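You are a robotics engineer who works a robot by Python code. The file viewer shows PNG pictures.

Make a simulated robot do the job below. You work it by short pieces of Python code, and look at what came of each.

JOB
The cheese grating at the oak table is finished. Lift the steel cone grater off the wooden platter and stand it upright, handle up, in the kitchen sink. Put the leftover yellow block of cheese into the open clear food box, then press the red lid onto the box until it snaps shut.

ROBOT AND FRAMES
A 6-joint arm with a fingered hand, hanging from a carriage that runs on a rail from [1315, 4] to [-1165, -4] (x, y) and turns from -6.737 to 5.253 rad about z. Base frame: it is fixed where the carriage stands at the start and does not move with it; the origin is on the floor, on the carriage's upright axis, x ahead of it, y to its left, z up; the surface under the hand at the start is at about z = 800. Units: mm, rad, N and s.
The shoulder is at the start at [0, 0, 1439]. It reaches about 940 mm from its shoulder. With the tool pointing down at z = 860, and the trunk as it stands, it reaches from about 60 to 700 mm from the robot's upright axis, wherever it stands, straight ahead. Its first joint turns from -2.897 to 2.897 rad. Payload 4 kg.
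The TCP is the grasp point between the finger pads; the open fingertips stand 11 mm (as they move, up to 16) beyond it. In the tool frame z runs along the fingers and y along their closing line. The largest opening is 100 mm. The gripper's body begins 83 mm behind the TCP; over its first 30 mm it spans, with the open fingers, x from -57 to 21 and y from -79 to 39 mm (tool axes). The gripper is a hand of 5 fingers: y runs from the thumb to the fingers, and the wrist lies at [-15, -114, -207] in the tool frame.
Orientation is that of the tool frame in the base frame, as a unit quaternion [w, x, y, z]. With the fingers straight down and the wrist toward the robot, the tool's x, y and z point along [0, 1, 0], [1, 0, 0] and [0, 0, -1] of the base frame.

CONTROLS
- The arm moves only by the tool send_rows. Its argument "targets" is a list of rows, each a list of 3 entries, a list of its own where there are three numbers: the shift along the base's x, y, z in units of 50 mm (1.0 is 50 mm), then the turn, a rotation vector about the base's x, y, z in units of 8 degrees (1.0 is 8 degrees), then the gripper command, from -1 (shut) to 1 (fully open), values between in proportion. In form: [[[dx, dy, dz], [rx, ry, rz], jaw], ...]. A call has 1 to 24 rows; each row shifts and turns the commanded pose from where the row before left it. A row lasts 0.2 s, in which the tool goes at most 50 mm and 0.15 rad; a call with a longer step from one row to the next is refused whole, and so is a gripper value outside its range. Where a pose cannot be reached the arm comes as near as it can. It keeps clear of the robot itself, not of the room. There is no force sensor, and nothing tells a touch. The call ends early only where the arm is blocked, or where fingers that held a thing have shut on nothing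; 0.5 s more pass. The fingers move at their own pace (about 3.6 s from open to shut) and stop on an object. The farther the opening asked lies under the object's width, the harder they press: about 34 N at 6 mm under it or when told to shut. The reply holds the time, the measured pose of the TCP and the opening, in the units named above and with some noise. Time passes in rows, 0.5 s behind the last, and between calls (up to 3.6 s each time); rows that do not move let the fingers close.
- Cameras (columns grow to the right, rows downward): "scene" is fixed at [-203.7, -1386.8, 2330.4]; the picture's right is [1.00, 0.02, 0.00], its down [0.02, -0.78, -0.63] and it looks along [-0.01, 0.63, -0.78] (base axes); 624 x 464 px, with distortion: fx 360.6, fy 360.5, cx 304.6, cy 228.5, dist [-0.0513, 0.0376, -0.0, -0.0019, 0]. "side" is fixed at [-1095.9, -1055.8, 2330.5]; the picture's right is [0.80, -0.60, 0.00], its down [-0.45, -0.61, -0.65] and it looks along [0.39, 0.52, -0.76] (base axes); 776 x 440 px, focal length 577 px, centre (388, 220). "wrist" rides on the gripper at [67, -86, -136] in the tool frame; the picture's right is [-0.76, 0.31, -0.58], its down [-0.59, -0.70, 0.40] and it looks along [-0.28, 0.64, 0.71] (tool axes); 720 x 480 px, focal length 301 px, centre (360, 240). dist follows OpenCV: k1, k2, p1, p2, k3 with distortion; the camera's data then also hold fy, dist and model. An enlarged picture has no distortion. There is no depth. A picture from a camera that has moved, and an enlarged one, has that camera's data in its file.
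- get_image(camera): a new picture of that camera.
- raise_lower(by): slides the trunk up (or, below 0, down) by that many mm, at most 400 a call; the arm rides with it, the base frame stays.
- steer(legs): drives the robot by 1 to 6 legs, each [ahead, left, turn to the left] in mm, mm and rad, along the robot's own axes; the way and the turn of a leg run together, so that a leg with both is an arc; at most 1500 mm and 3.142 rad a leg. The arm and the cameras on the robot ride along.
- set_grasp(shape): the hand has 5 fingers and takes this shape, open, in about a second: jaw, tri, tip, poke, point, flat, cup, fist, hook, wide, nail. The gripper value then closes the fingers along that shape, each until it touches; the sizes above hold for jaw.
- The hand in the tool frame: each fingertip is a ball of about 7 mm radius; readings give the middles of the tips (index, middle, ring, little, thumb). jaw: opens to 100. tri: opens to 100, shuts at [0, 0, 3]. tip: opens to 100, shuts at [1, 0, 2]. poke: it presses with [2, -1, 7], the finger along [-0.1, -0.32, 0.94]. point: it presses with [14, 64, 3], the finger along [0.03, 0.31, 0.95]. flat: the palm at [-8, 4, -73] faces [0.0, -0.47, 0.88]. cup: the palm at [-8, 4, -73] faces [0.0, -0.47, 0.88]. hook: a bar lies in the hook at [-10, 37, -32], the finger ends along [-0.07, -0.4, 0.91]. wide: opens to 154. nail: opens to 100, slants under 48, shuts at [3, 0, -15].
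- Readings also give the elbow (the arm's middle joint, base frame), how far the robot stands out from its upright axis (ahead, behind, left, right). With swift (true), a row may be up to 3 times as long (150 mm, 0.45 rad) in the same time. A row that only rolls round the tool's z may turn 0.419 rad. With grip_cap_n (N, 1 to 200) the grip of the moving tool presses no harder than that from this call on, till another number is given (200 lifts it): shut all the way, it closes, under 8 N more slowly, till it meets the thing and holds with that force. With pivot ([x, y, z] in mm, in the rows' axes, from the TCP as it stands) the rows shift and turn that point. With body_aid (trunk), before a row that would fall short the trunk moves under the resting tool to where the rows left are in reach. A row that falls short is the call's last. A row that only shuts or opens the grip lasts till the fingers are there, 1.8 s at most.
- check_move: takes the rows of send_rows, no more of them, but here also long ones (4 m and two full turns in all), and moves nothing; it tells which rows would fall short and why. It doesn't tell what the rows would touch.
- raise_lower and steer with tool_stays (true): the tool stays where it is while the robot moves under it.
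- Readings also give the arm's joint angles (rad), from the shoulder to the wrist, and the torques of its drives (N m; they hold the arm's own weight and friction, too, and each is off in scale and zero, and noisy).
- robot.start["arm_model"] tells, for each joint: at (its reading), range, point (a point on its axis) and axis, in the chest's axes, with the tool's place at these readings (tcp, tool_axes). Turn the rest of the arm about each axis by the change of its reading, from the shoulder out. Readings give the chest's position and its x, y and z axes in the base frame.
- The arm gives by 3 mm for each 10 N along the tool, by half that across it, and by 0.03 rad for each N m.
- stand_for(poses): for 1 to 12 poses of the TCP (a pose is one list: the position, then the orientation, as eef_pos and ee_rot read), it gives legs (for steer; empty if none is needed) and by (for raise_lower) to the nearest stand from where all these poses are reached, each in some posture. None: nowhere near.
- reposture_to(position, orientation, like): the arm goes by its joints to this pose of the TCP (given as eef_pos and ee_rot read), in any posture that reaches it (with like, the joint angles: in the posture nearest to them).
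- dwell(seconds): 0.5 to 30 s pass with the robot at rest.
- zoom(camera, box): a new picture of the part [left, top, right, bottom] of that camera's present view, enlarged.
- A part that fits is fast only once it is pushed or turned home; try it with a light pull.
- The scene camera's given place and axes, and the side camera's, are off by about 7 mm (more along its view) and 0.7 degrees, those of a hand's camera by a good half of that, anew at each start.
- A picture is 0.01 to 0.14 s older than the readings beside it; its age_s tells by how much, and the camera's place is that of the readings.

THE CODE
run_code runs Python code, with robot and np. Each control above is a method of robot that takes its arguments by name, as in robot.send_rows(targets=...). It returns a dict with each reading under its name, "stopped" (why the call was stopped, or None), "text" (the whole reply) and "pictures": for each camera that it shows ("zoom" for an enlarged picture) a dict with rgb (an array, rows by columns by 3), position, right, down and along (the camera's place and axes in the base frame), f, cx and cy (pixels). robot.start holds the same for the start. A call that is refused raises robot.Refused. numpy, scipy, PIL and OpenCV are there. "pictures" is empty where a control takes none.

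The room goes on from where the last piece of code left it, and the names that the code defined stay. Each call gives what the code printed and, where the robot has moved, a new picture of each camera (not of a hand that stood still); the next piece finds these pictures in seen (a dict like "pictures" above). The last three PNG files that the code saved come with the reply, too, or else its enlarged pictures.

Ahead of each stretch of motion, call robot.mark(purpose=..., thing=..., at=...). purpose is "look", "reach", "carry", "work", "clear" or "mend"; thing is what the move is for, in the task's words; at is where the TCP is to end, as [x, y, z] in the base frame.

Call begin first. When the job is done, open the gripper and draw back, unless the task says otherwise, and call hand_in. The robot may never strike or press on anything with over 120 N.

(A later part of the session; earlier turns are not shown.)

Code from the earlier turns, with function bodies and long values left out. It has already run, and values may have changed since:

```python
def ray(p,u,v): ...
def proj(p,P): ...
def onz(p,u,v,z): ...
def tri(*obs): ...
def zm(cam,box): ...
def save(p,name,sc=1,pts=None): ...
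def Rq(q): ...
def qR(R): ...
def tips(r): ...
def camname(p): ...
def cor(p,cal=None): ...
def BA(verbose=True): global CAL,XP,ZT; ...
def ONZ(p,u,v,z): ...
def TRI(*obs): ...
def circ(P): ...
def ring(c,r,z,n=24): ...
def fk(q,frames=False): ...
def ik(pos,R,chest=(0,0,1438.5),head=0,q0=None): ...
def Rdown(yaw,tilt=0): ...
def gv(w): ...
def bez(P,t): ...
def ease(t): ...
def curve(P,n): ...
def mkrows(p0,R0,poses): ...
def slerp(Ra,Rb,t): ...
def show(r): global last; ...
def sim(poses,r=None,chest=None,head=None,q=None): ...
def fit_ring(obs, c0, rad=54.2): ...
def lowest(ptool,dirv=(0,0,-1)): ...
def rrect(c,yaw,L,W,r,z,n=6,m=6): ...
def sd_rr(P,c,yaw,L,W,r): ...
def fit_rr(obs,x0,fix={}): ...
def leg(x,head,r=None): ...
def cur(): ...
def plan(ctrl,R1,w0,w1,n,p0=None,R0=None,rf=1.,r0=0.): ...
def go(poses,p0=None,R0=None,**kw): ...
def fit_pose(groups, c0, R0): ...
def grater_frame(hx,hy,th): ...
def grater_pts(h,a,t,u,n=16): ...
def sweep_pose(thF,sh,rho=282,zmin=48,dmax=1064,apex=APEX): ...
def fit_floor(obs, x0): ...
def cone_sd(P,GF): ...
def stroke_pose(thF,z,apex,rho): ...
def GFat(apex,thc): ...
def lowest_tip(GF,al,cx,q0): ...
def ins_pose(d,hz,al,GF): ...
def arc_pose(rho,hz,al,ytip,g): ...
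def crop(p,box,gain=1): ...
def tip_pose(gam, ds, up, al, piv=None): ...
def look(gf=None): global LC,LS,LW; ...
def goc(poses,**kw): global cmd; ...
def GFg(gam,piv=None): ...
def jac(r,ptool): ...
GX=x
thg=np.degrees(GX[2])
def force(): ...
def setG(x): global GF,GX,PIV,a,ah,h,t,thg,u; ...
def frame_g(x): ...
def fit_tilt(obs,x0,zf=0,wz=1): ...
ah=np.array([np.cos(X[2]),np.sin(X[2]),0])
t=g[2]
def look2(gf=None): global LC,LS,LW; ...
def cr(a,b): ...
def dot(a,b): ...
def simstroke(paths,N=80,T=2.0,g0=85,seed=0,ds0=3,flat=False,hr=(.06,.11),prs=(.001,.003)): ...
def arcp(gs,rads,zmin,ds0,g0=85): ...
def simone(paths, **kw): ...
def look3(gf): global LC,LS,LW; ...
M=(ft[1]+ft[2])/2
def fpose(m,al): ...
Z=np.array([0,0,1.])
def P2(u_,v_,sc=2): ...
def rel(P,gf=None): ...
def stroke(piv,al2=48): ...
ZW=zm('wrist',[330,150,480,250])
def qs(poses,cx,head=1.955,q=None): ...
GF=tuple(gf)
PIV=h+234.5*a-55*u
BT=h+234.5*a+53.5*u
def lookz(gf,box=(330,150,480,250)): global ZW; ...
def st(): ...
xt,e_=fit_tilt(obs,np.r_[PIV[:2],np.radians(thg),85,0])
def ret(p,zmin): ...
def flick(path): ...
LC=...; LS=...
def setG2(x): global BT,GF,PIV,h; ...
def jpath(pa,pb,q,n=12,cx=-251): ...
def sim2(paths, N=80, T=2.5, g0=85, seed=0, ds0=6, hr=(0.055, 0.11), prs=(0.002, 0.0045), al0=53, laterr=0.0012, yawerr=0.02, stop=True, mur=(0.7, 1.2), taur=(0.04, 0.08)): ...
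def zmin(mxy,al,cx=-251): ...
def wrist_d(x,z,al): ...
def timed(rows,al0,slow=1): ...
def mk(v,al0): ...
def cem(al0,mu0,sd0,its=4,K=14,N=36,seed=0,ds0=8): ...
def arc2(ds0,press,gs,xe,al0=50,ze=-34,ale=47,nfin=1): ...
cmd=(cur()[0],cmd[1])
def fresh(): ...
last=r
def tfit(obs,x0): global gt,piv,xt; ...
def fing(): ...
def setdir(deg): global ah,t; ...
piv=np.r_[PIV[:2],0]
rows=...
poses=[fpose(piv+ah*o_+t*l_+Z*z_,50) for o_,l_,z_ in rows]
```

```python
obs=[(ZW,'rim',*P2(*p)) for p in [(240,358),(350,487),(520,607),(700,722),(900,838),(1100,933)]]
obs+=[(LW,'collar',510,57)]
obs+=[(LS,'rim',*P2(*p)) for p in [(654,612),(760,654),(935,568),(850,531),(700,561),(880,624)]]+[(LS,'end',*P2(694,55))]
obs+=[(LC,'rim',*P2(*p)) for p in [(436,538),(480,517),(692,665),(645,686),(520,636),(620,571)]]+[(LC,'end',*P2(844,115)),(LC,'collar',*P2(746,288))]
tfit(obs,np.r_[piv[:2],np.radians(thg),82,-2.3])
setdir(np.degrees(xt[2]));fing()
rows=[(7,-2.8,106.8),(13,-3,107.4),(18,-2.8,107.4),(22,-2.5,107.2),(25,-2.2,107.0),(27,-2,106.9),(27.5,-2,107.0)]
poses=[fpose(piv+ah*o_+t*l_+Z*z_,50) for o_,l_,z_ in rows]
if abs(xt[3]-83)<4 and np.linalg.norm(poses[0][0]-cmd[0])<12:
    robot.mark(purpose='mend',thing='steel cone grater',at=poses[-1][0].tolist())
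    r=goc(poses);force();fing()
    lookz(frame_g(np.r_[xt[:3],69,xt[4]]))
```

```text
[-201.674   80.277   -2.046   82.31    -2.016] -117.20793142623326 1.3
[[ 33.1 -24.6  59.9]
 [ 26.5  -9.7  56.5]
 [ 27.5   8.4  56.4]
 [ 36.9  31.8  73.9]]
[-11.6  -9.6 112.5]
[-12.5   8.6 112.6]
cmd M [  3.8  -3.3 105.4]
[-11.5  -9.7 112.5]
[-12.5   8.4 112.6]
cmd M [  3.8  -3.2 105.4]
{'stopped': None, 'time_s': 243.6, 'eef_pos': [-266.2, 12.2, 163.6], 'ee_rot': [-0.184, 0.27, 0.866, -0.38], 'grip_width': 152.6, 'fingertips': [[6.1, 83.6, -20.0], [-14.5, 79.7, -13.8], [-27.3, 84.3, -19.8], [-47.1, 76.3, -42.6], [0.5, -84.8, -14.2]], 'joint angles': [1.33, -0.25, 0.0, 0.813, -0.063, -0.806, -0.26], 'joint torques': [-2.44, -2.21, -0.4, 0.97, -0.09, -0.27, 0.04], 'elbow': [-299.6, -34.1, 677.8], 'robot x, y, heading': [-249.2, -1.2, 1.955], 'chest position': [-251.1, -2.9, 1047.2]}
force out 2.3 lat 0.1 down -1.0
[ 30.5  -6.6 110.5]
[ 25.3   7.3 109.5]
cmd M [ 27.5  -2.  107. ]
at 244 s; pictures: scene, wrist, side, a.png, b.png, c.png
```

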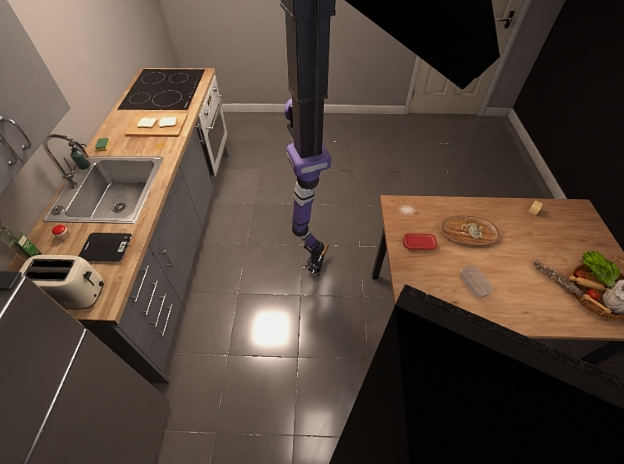

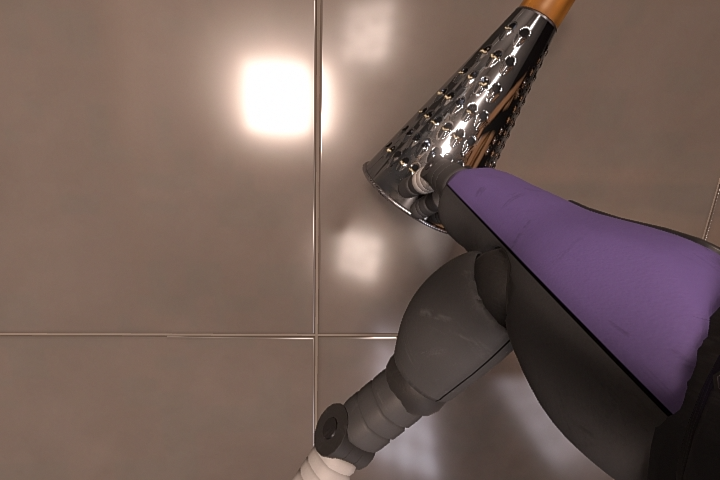

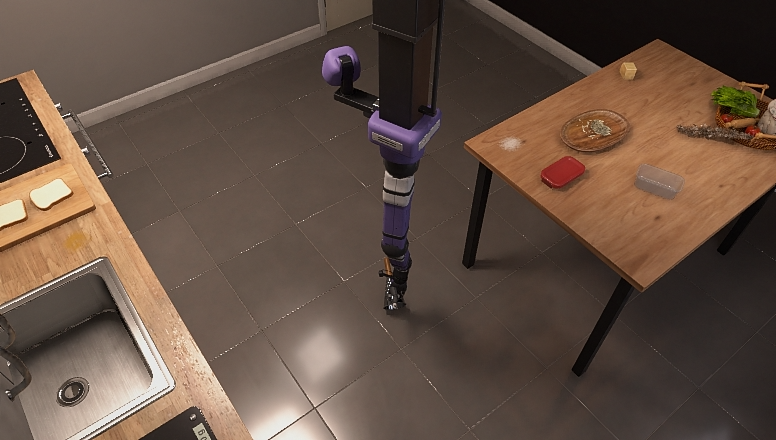

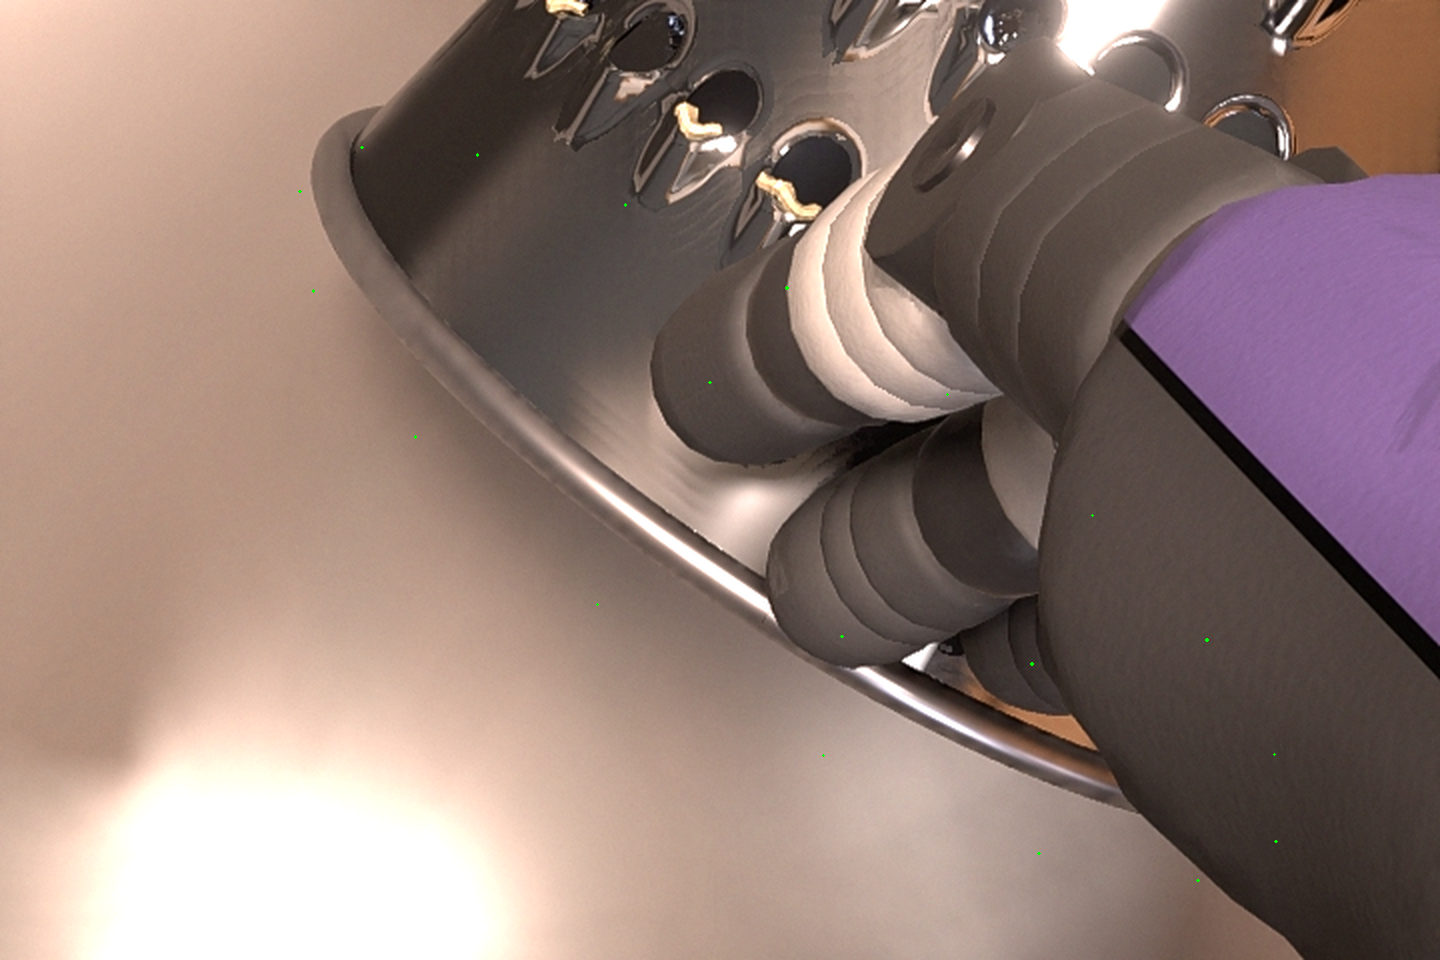

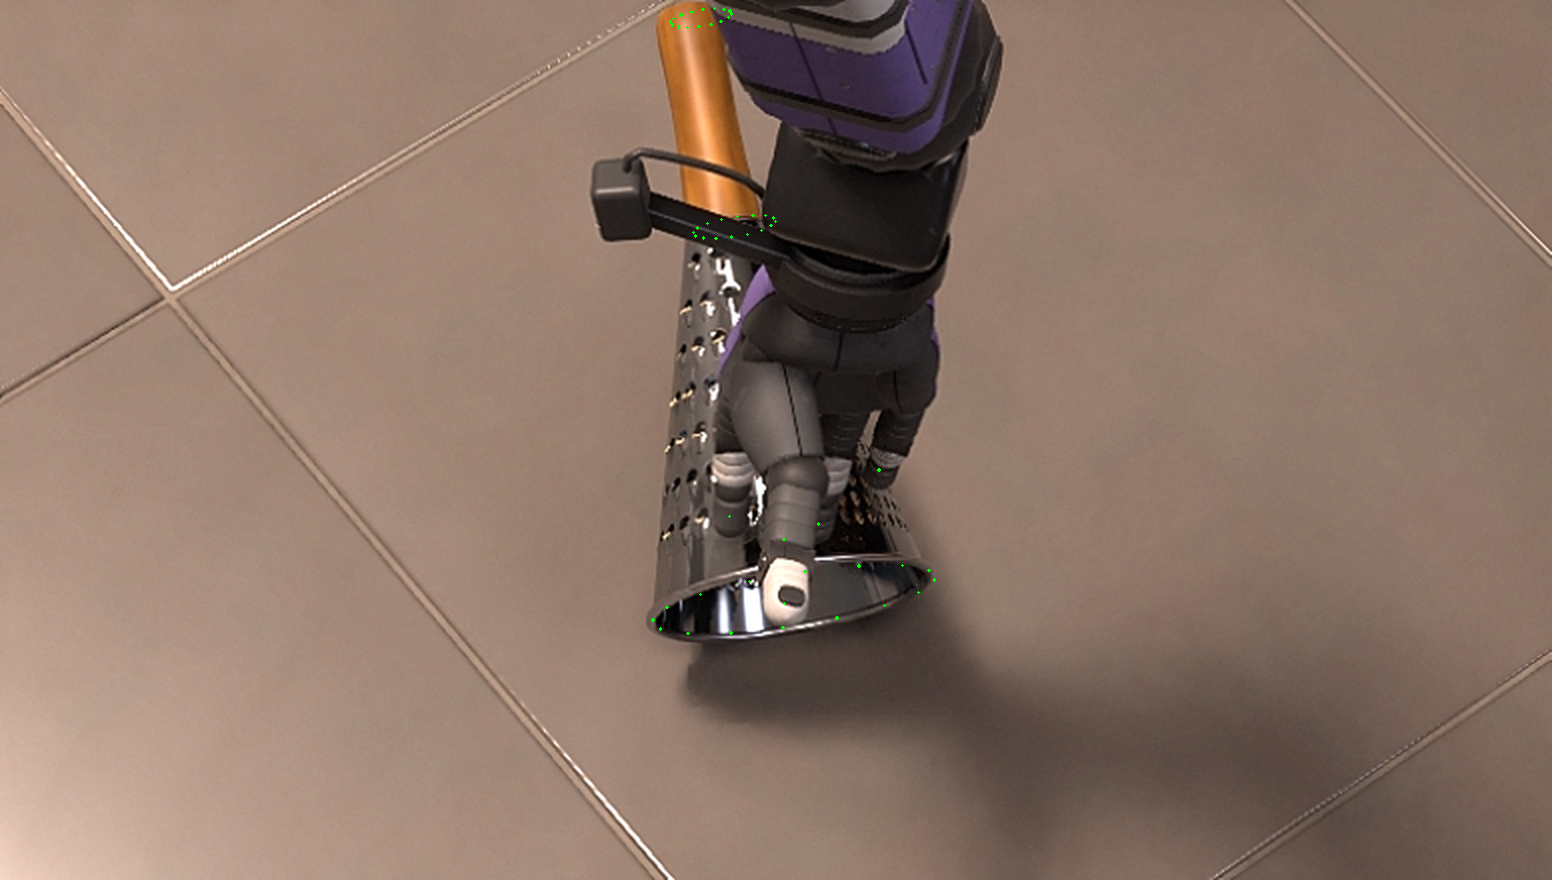

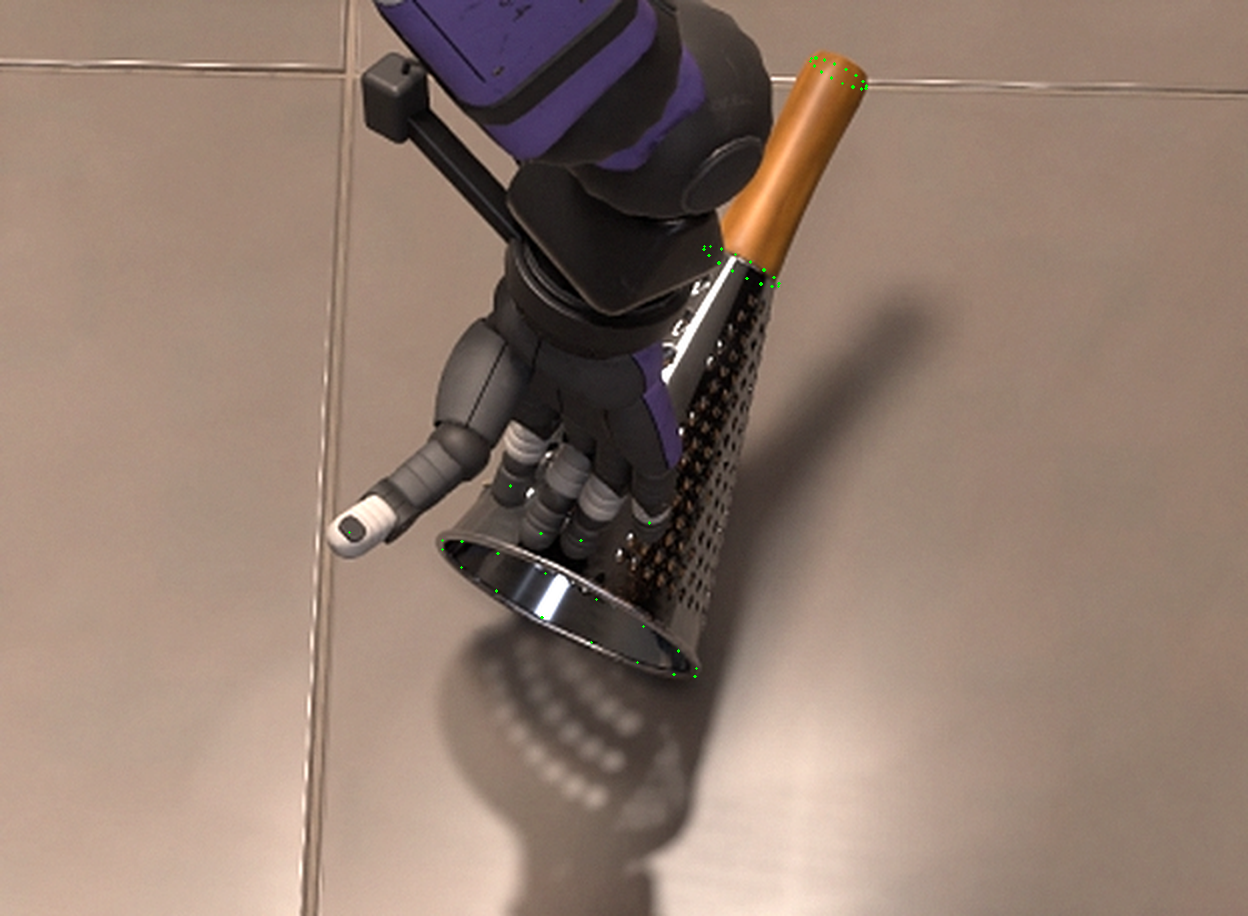

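```python
rows=[(35,-1.8,105.8,50),(43,-1.6,103.0,50),(51,-1.4,98.8,50),(57,-1.2,93.3,50),(60.5,-1.2,87.3,50),(62,-1.2,81.5,49.7),(61.5,-1.2,77,49.3),(59.5,-1.2,74.2,49),(56.5,-1.2,73.1,48.6)]
poses=[fpose(piv+ah*o_+t*l_+Z*z_,al) for o_,l_,z_,al in rows]
robot.mark(purpose='mend',thing='steel cone grater',at=poses[-1][0].tolist())
r=goc(poses);fing()
lookz(frame_g(np.r_[xt[:2]-28*ah[:2],xt[2],34,xt[4]]))
```

```text
{'stopped': None, 'time_s': 246.3, 'eef_pos': [-280.4, -17.2, 128.7], 'ee_rot': [-0.186, 0.271, 0.867, -0.375], 'grip_width': 153.9, 'fingertips': [[6.1, 83.6, -20.0], [-10.6, 85.0, -16.9], [-28.1, 85.0, -20.1], [-47.1, 76.3, -42.6], [0.5, -84.8, -14.2]], 'joint angles': [1.541, 0.016, 0.0, 0.15, -0.002, -0.41, -0.508], 'joint torques': [-1.97, 0.18, -0.4, -1.07, -0.17, -0.34, -0.05], 'elbow': [-211.7, 15.9, 679.2], 'robot x, y, heading': [-249.2, -1.2, 1.955], 'chest position': [-251.5, -3.0, 1047.3]}
[56.2 -8.7 74.6]
[57.1  9.1 74.6]
cmd M [56.5 -1.2 73.1]
at 247 s; pictures: scene, wrist, side, a.png, b.png, c.png
```

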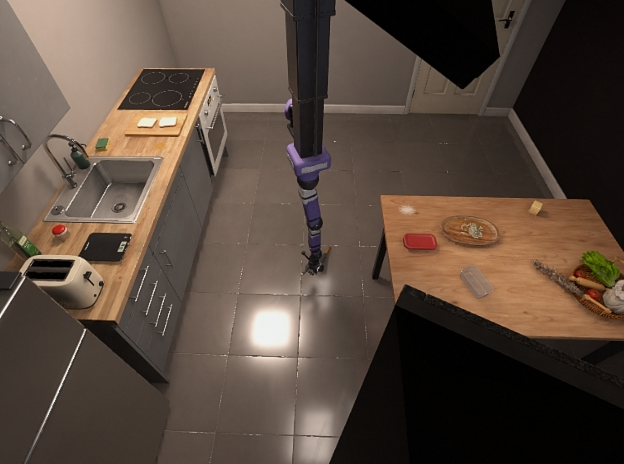

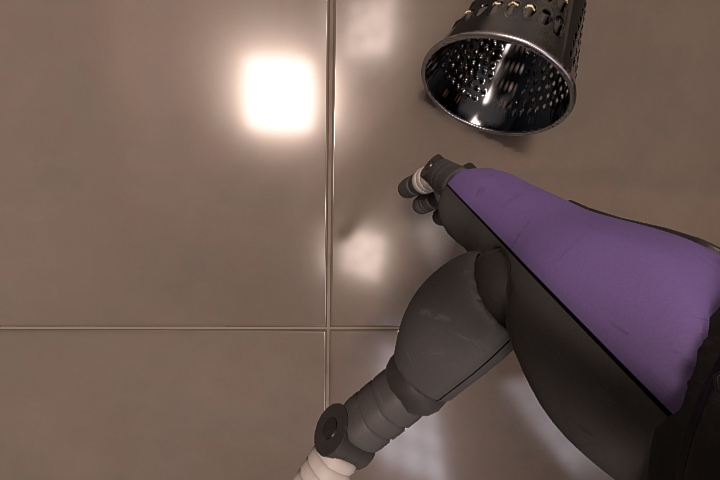

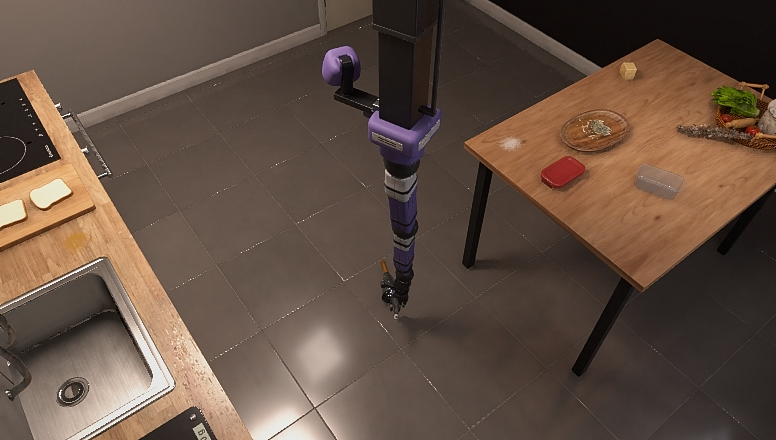

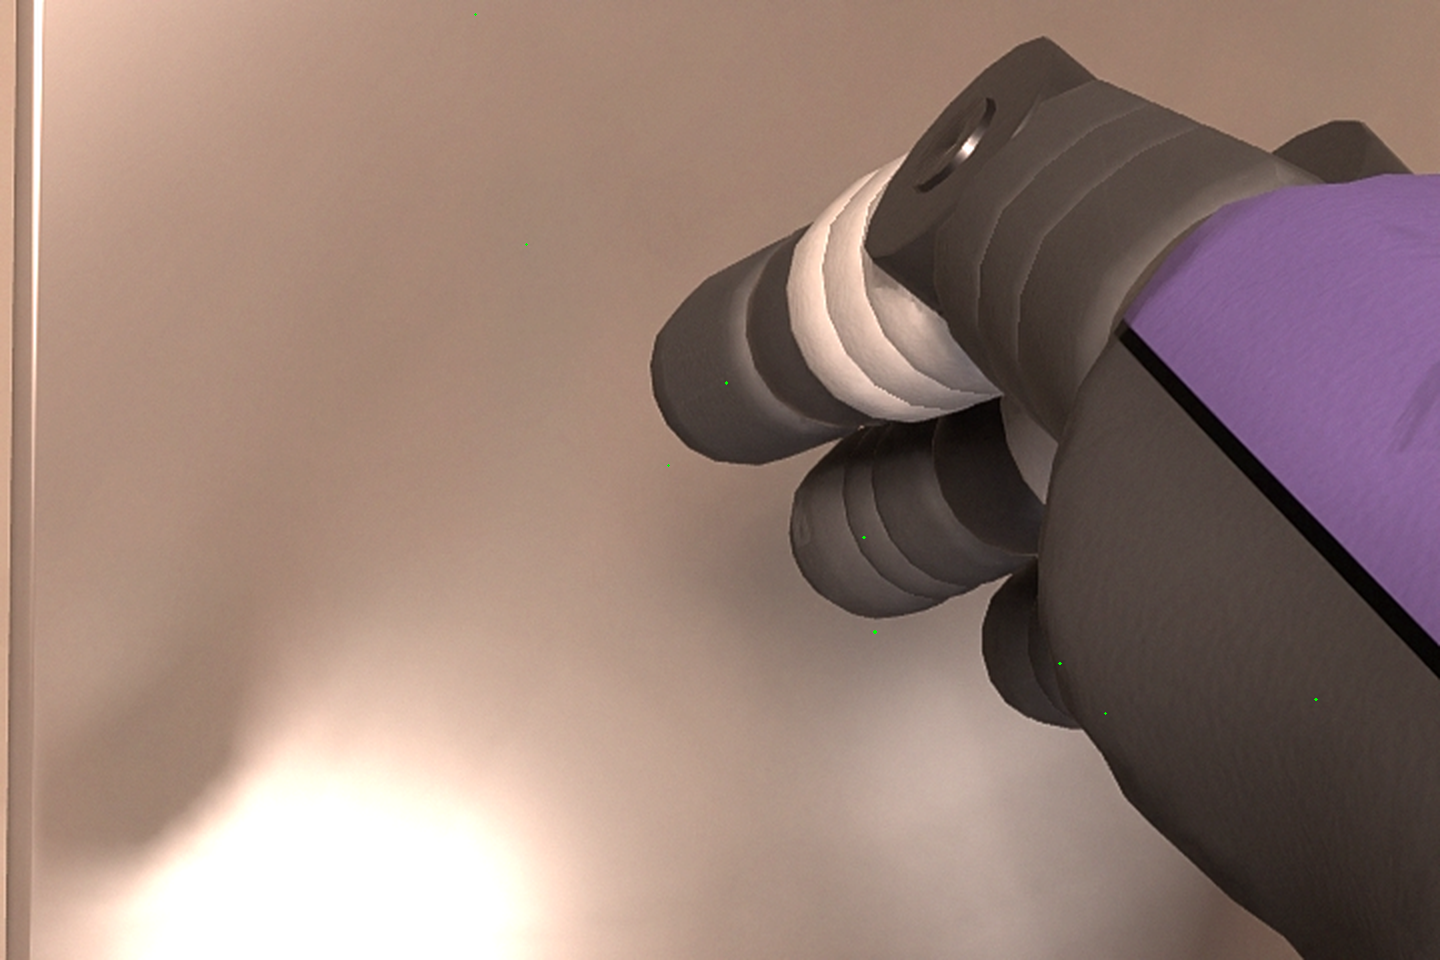

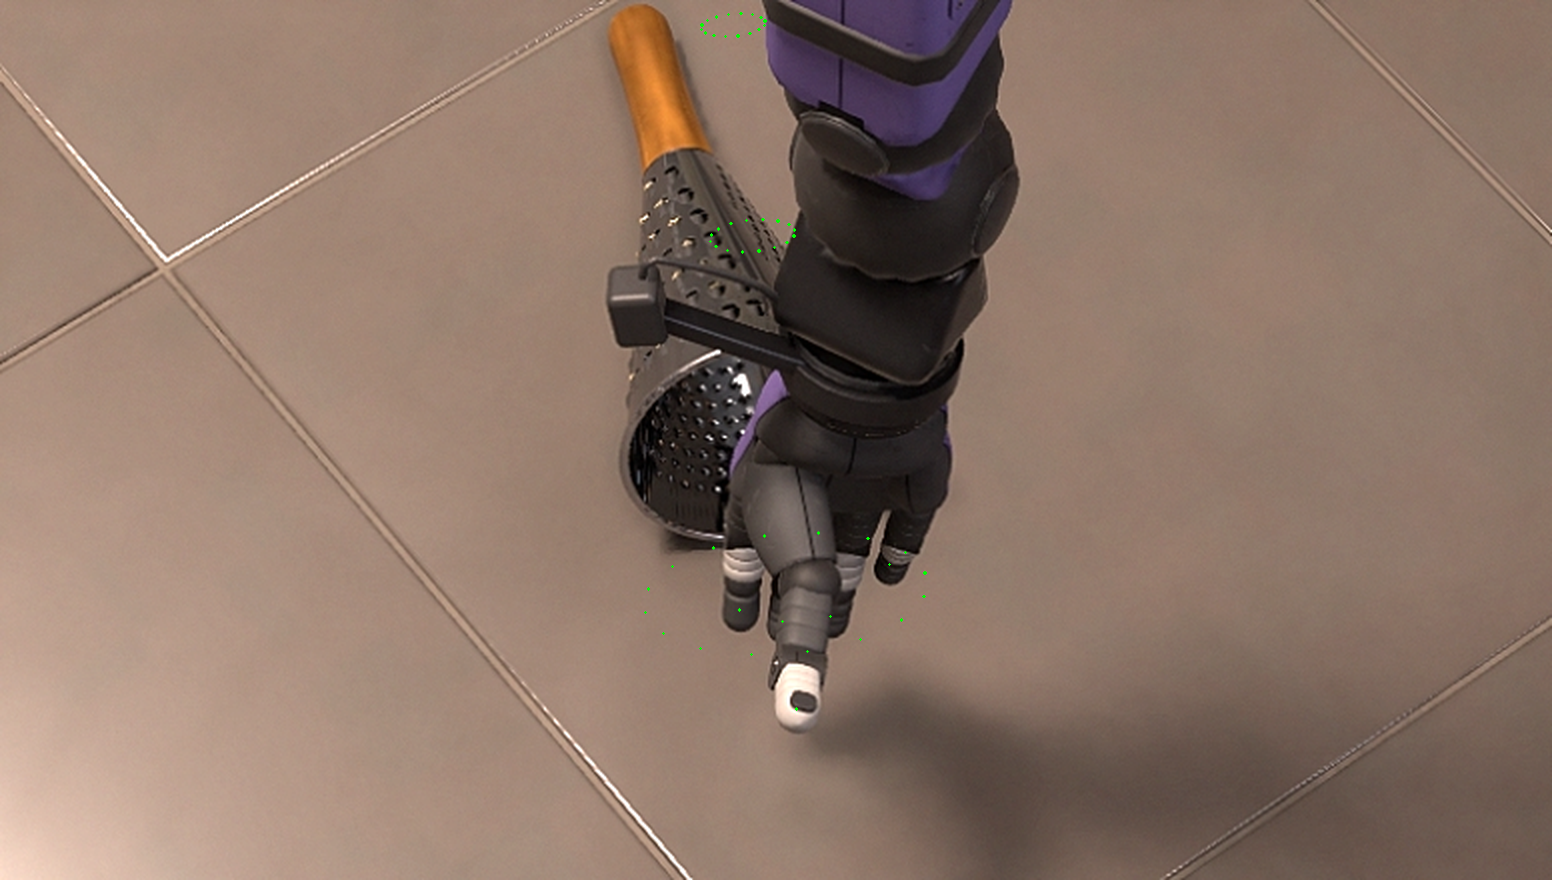

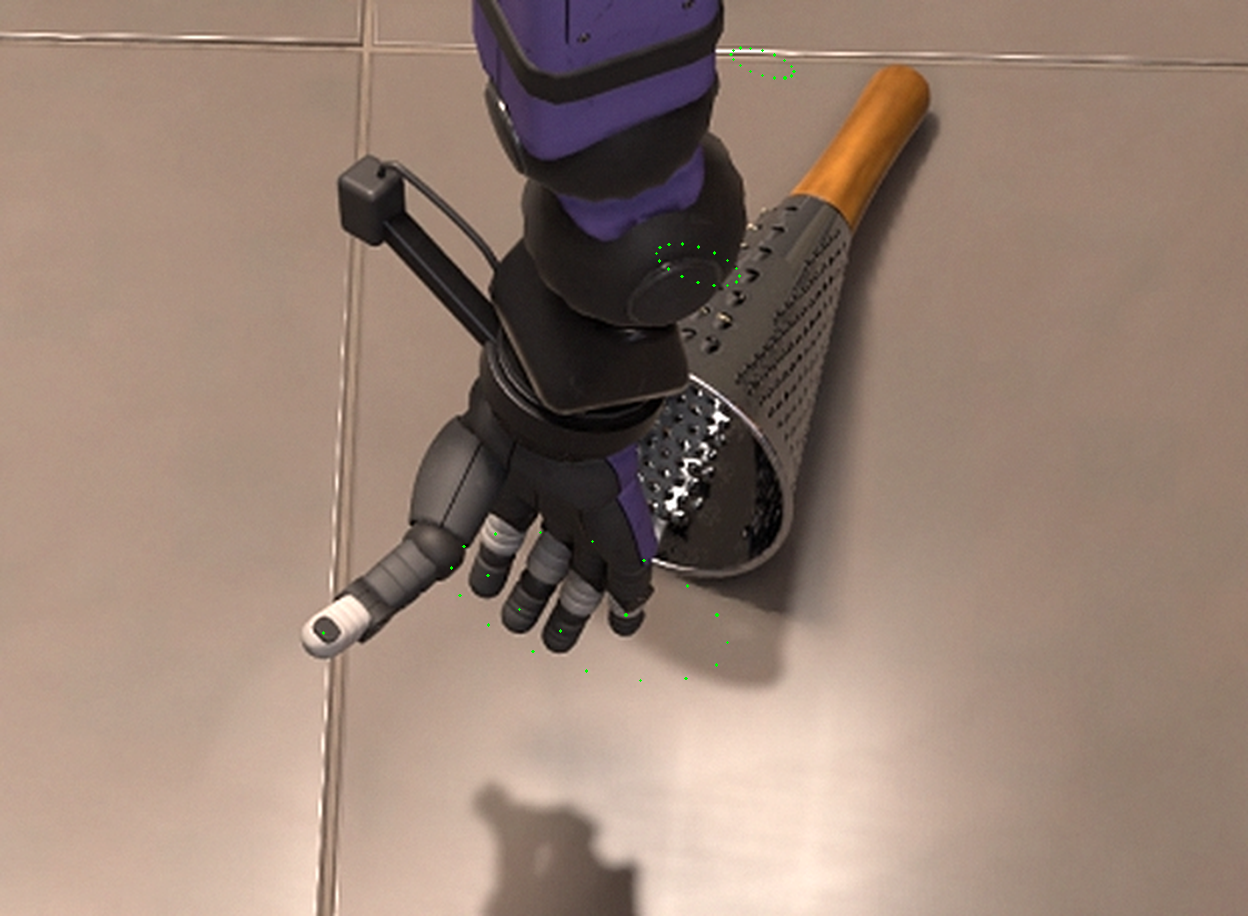

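```python
obs=[(LW,'rim',*p) for p in [(422,70),(440,42),(485,34),(542,53),(575,95),(556,125),(512,135),(455,116)]]
obs+=[(LS,'rim',*P2(*p)) for p in [(623,465),(650,516),(715,538),(660,388)]]+[(LS,'collar',*P2(676,163)),(LS,'end',*P2(638,26))]
obs+=[(LC,'rim',*P2(*p)) for p in [(700,381),(760,434),(790,505),(725,574),(665,564)]]+[(LC,'end',*P2(901,88)),(LC,'collar',*P2(820,215))]
x7,e_=fit_floor(obs,GX[:3]);print(x7,e_,np.degrees(x7[2]))
aho,to=ah.copy(),t.copy();setG2(x7);print(PIV,(PIV-piv)@aho,(PIV-piv)@to,BT)
for g0 in (60,50,42,36):
    o=sim2([[(.01,60,60,0)]],N=40,T=1.6,g0=g0,ds0=3,prs=(-.05,-.05),hr=(.06,.11),taur=(.01,.011))
    f=o['gam'][0]>95;print(g0,f.mean(),np.percentile(o['foot'][0,f,0],[10,50,90]).round())
tg=BT-3.5*ah-1.2*t;tg[2]=117.5
mc=cmd[0]+cmd[1].apply(M)
poses=[fpose(np.r_[(mc+(tg-mc)*k)[:2],z_],50) for k,z_ in [(.03,78),(.15,92),(.4,112),(.7,123),(.92,122),(1,118),(1,117.5)]]
print(robot.check_move(targets=mkrows(*cmd,poses))['text'])
robot.mark(purpose='mend',thing='steel cone grater',at=poses[-1][0].tolist())
r=goc(poses)
print(tips(last)[:3]);print(rel(tips(last)[:3]));piv=np.r_[PIV[:2],0];fing()
lookz(GF)
```

```text
[-104.88   281.417   -2.052   53.914] 19.1 -117.56381391367678
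[-216.183   68.186   52.304] 17.38769561606982 -7.3759188460052725 [-207.294   85.216  159.09 ]
60 1.0 [12. 27. 32.]
50 1.0 [-8.  6. 34.]
42 1.0 [-11.  -8.  -0.]
36 0.7 [-12. -11.  -7.]
every row is in reach
fingertips at the last pose, as now bent (base frame): [[-223.0, 105.0, 124.0], [-211.0, 93.0, 118.0], [-196.0, 84.0, 118.0], [-173.0, 80.0, 137.0], [-277.0, 5.0, 248.0]]
{'stopped': None, 'time_s': 248.5, 'eef_pos': [-258.5, 45.5, 174.5], 'ee_rot': [-0.193, 0.279, 0.858, -0.385], 'grip_width': 153.9, 'fingertips': [[6.1, 83.6, -20.0], [-10.6, 85.0, -16.9], [-28.1, 85.0, -20.1], [-47.1, 76.3, -42.6], [0.5, -84.8, -14.2]], 'joint angles': [1.197, -0.216, 0.0, 0.845, -0.126, -0.878, -0.059], 'joint torques': [-1.84, -1.83, -0.48, 2.13, -0.48, -0.37, -0.04], 'elbow': [-279.2, -29.6, 674.4], 'robot x, y, heading': [-249.2, -1.2, 1.955], 'chest position': [-250.9, -2.7, 1047.2]}
[[-224.654  106.176  123.519]
 [-213.031   94.745  118.55 ]
 [-197.813   85.531  118.525]]
[[ 16.7 -25.1  20.4]
 [ 12.9  -9.5  14.6]
 [ 11.8   8.3  14.4]]
[-25.   -9.5 118.5]
[-23.9   8.3 118.5]
cmd M [-22.7  -1.2 117.5]
at 248 s; pictures: scene, wrist, side, a.png, b.png, c.png
```

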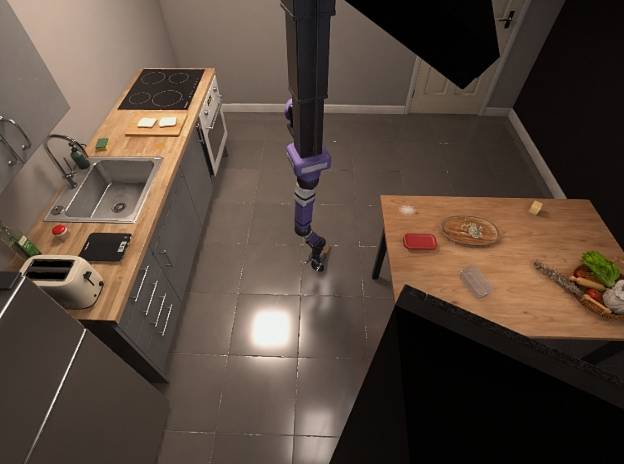

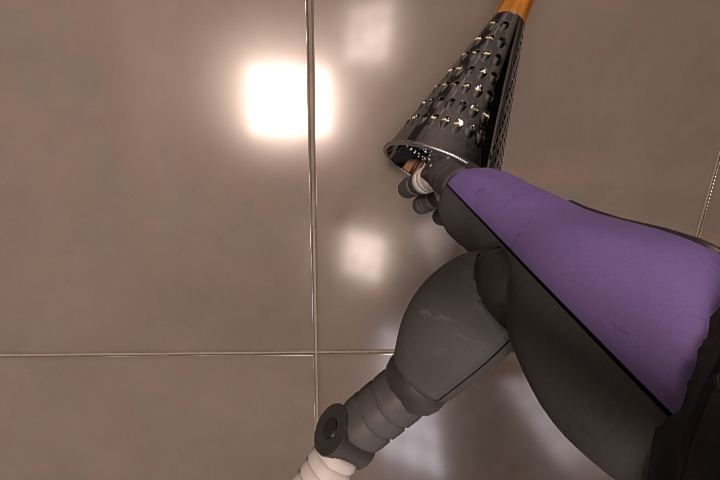

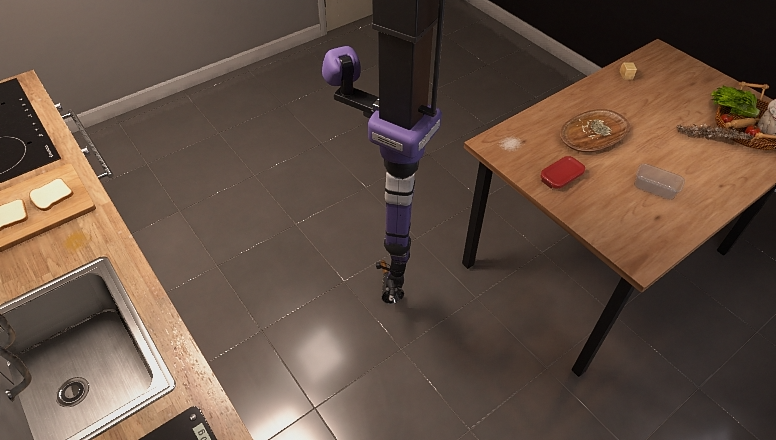

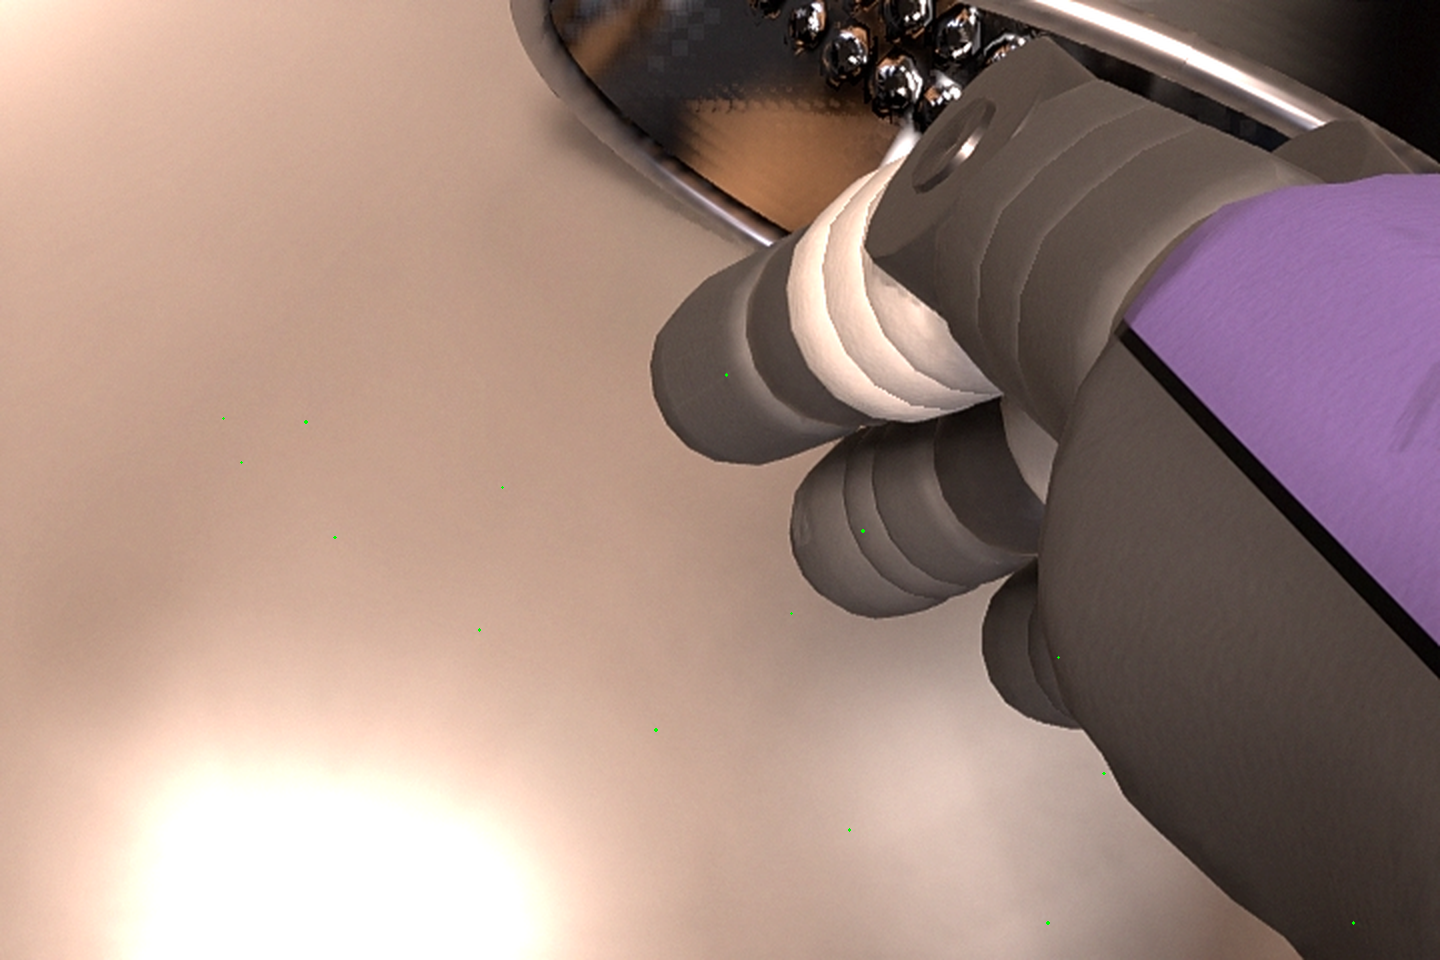

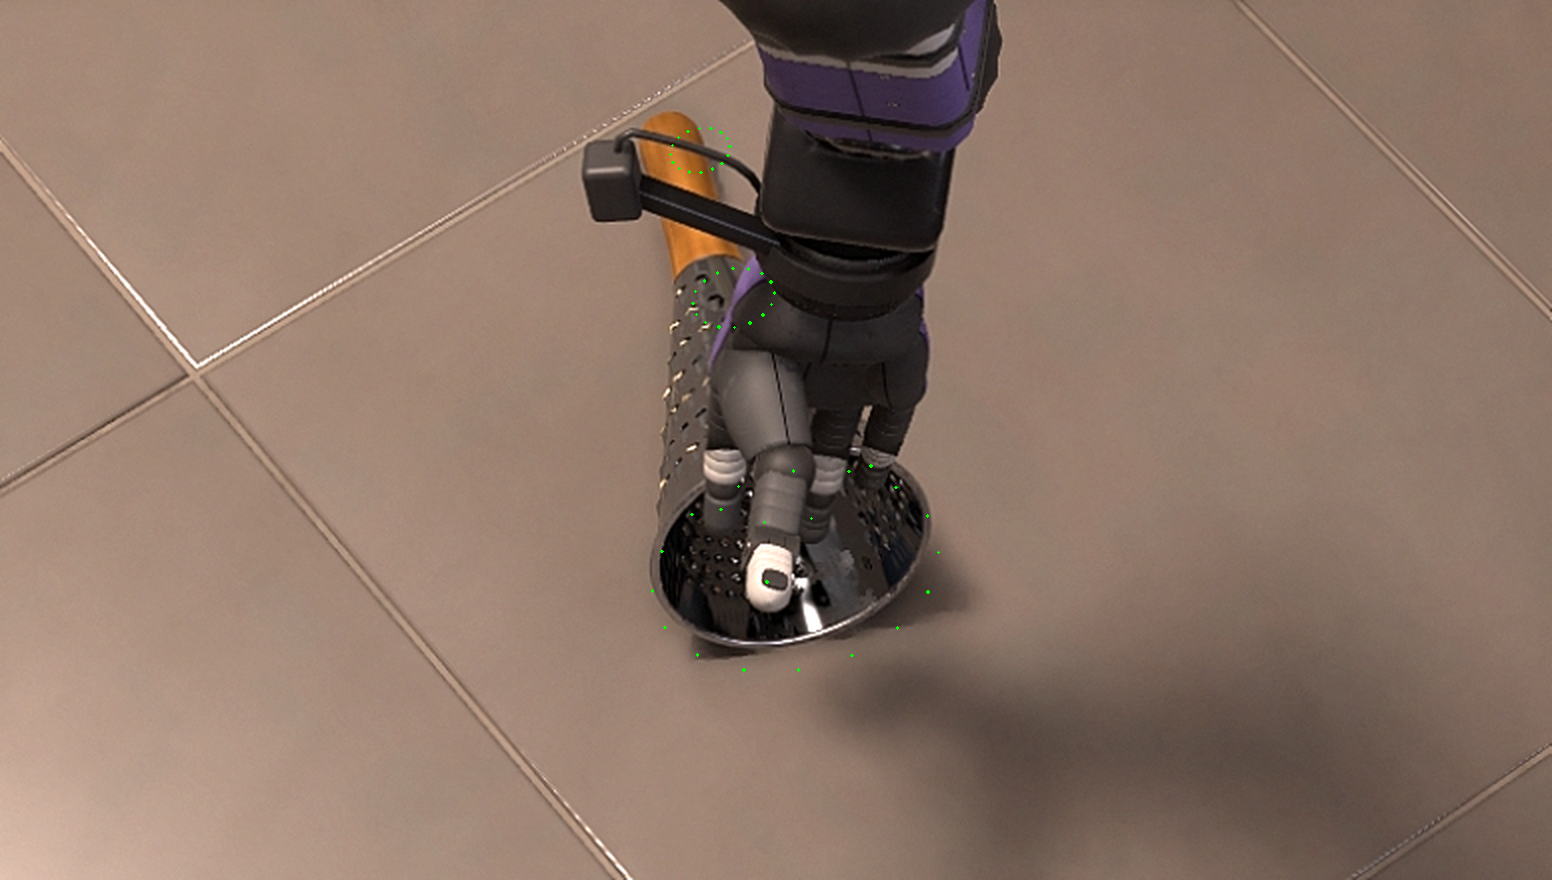

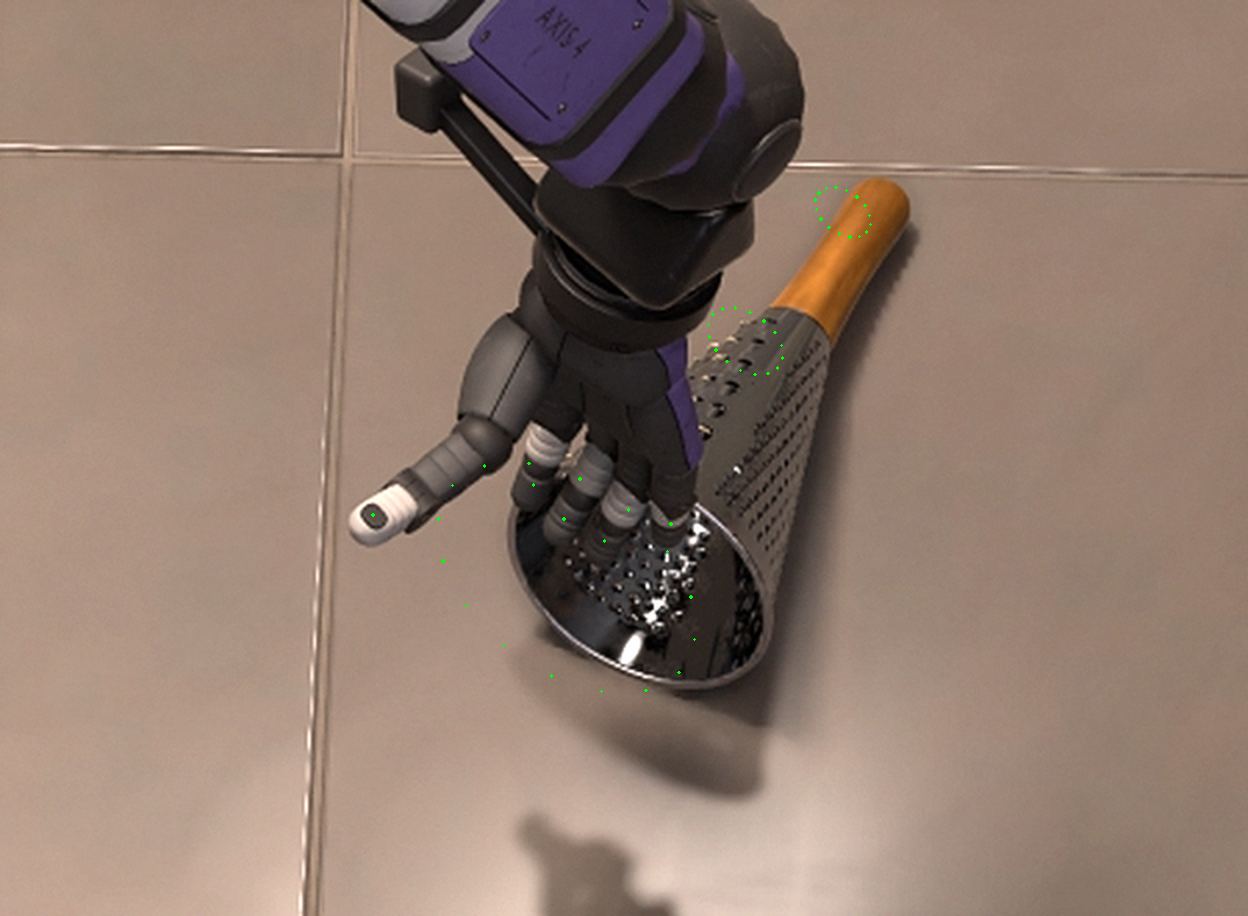

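```python
obs=[(ZW,'rim',*P2(*p)) for p in [(532,10),(600,120),(700,193),(765,233),(1080,8),(1200,60),(1300,110)]]+[(LW,'rim',400,141.5),(LW,'collar',511,18)]
obs+=[(LS,'rim',*P2(*p)) for p in [(653,572),(685,623),(760,645),(870,610),(928,530),(900,468),(690,497)]]+[(LS,'end',*P2(672,133)),(LS,'collar',*P2(708,270))]
obs+=[(LC,'rim',*P2(*p)) for p in [(509,540),(560,632),(690,686),(770,625),(740,545),(620,671)]]+[(LC,'end',*P2(881,200)),(LC,'collar',*P2(801,328))]
def ffit(obs,x0):
    xx,e_=fit_tilt(obs,np.r_[x0[:2],x0[2],100,-2],zf=-2);print(xx,np.degrees(xx[2]),e_)
    global piv,thg,GFt
    piv=np.r_[xx[:2],0];thg=np.degrees(xx[2]);setdir(thg);GFt=frame_g(xx);return e_
e_=ffit(obs,[-188,108,np.radians(-115)]);fing()
if e_<3:
    mc=cmd[0]+cmd[1].apply(M);tg=piv-22*ah-1.2*t+118*Z
    poses=[fpose(mc+(tg-mc)*k+Z*dz,50) for k,dz in [(.25,3),(.7,3),(.95,1),(1,0)]]
    robot.mark(purpose='mend',thing='steel cone grater',at=poses[-1][0].tolist())
    r=goc(poses);fing();print(rel(tips(last)[:3],GFt))
    lookz(GFt)
```

```text
[-186.521  109.827   -2.004   99.161   -2.477] -114.81149670569198 3.3
[ 24.8 -17.7 118.5]
[ 26.8  -0.1 118.5]
cmd M [ 27.5  -9.6 117.5]
at 248 s; pictures: none, as the robot has not moved
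```

```python
rows=[(12,-7,121),(-14,-3,122),(-30,-1.5,117),(-33,-1.5,108),(-32,-2,103),(-24,-2,102.5),(-8,-2,102.5),(10,-2,102.5),(26,-2,102.5),(35,-2,102.8),(37,-1.5,106),(37,-1.2,114),(42,-1.2,120),(48,-1.2,119),(48,-1.2,118)]
poses=[fpose(piv+ah*o_+t*l_+Z*z_,50) for o_,l_,z_ in rows]
ck=robot.check_move(targets=mkrows(*cmd,poses))['text'];print(ck[:100])
if ck.startswith('every'):
    robot.mark(purpose='mend',thing='steel cone grater',at=poses[-1][0].tolist())
    r=goc(poses);fing()
    lookz(frame_g(np.r_[piv[:2]+70*ah[:2],np.radians(thg),100.2,-2.3]))
```

```text
every row is in reach
fingertips at the last pose, as now bent (base frame): [[-225.0, 82.0, 124.0],
{'stopped': None, 'time_s': 251.7, 'eef_pos': [-255.5, 18.7, 174.6], 'ee_rot': [-0.183, 0.257, 0.865, -0.39], 'grip_width': 153.6, 'fingertips': [[6.1, 83.6, -20.0], [-12.5, 84.1, -16.2], [-28.0, 83.8, -19.8], [-47.1, 76.3, -42.6], [0.5, -84.8, -14.2]], 'joint angles': [1.297, -0.255, 0.0, 0.88, -0.07, -0.887, -0.246], 'joint torques': [-2.53, -1.78, 0.04, 1.9, -0.2, -0.35, 0.0], 'elbow': [-296.1, -36.9, 680.2], 'robot x, y, heading': [-249.2, -1.2, 1.955], 'chest position': [-250.9, -2.7, 1047.2]}
[ 48.4  -5.4 118.7]
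[ 49.   10.5 119.4]
cmd M [ 48.   -1.2 118. ]
at 252 s; pictures: scene, wrist, side, a.png, b.png, c.png
```

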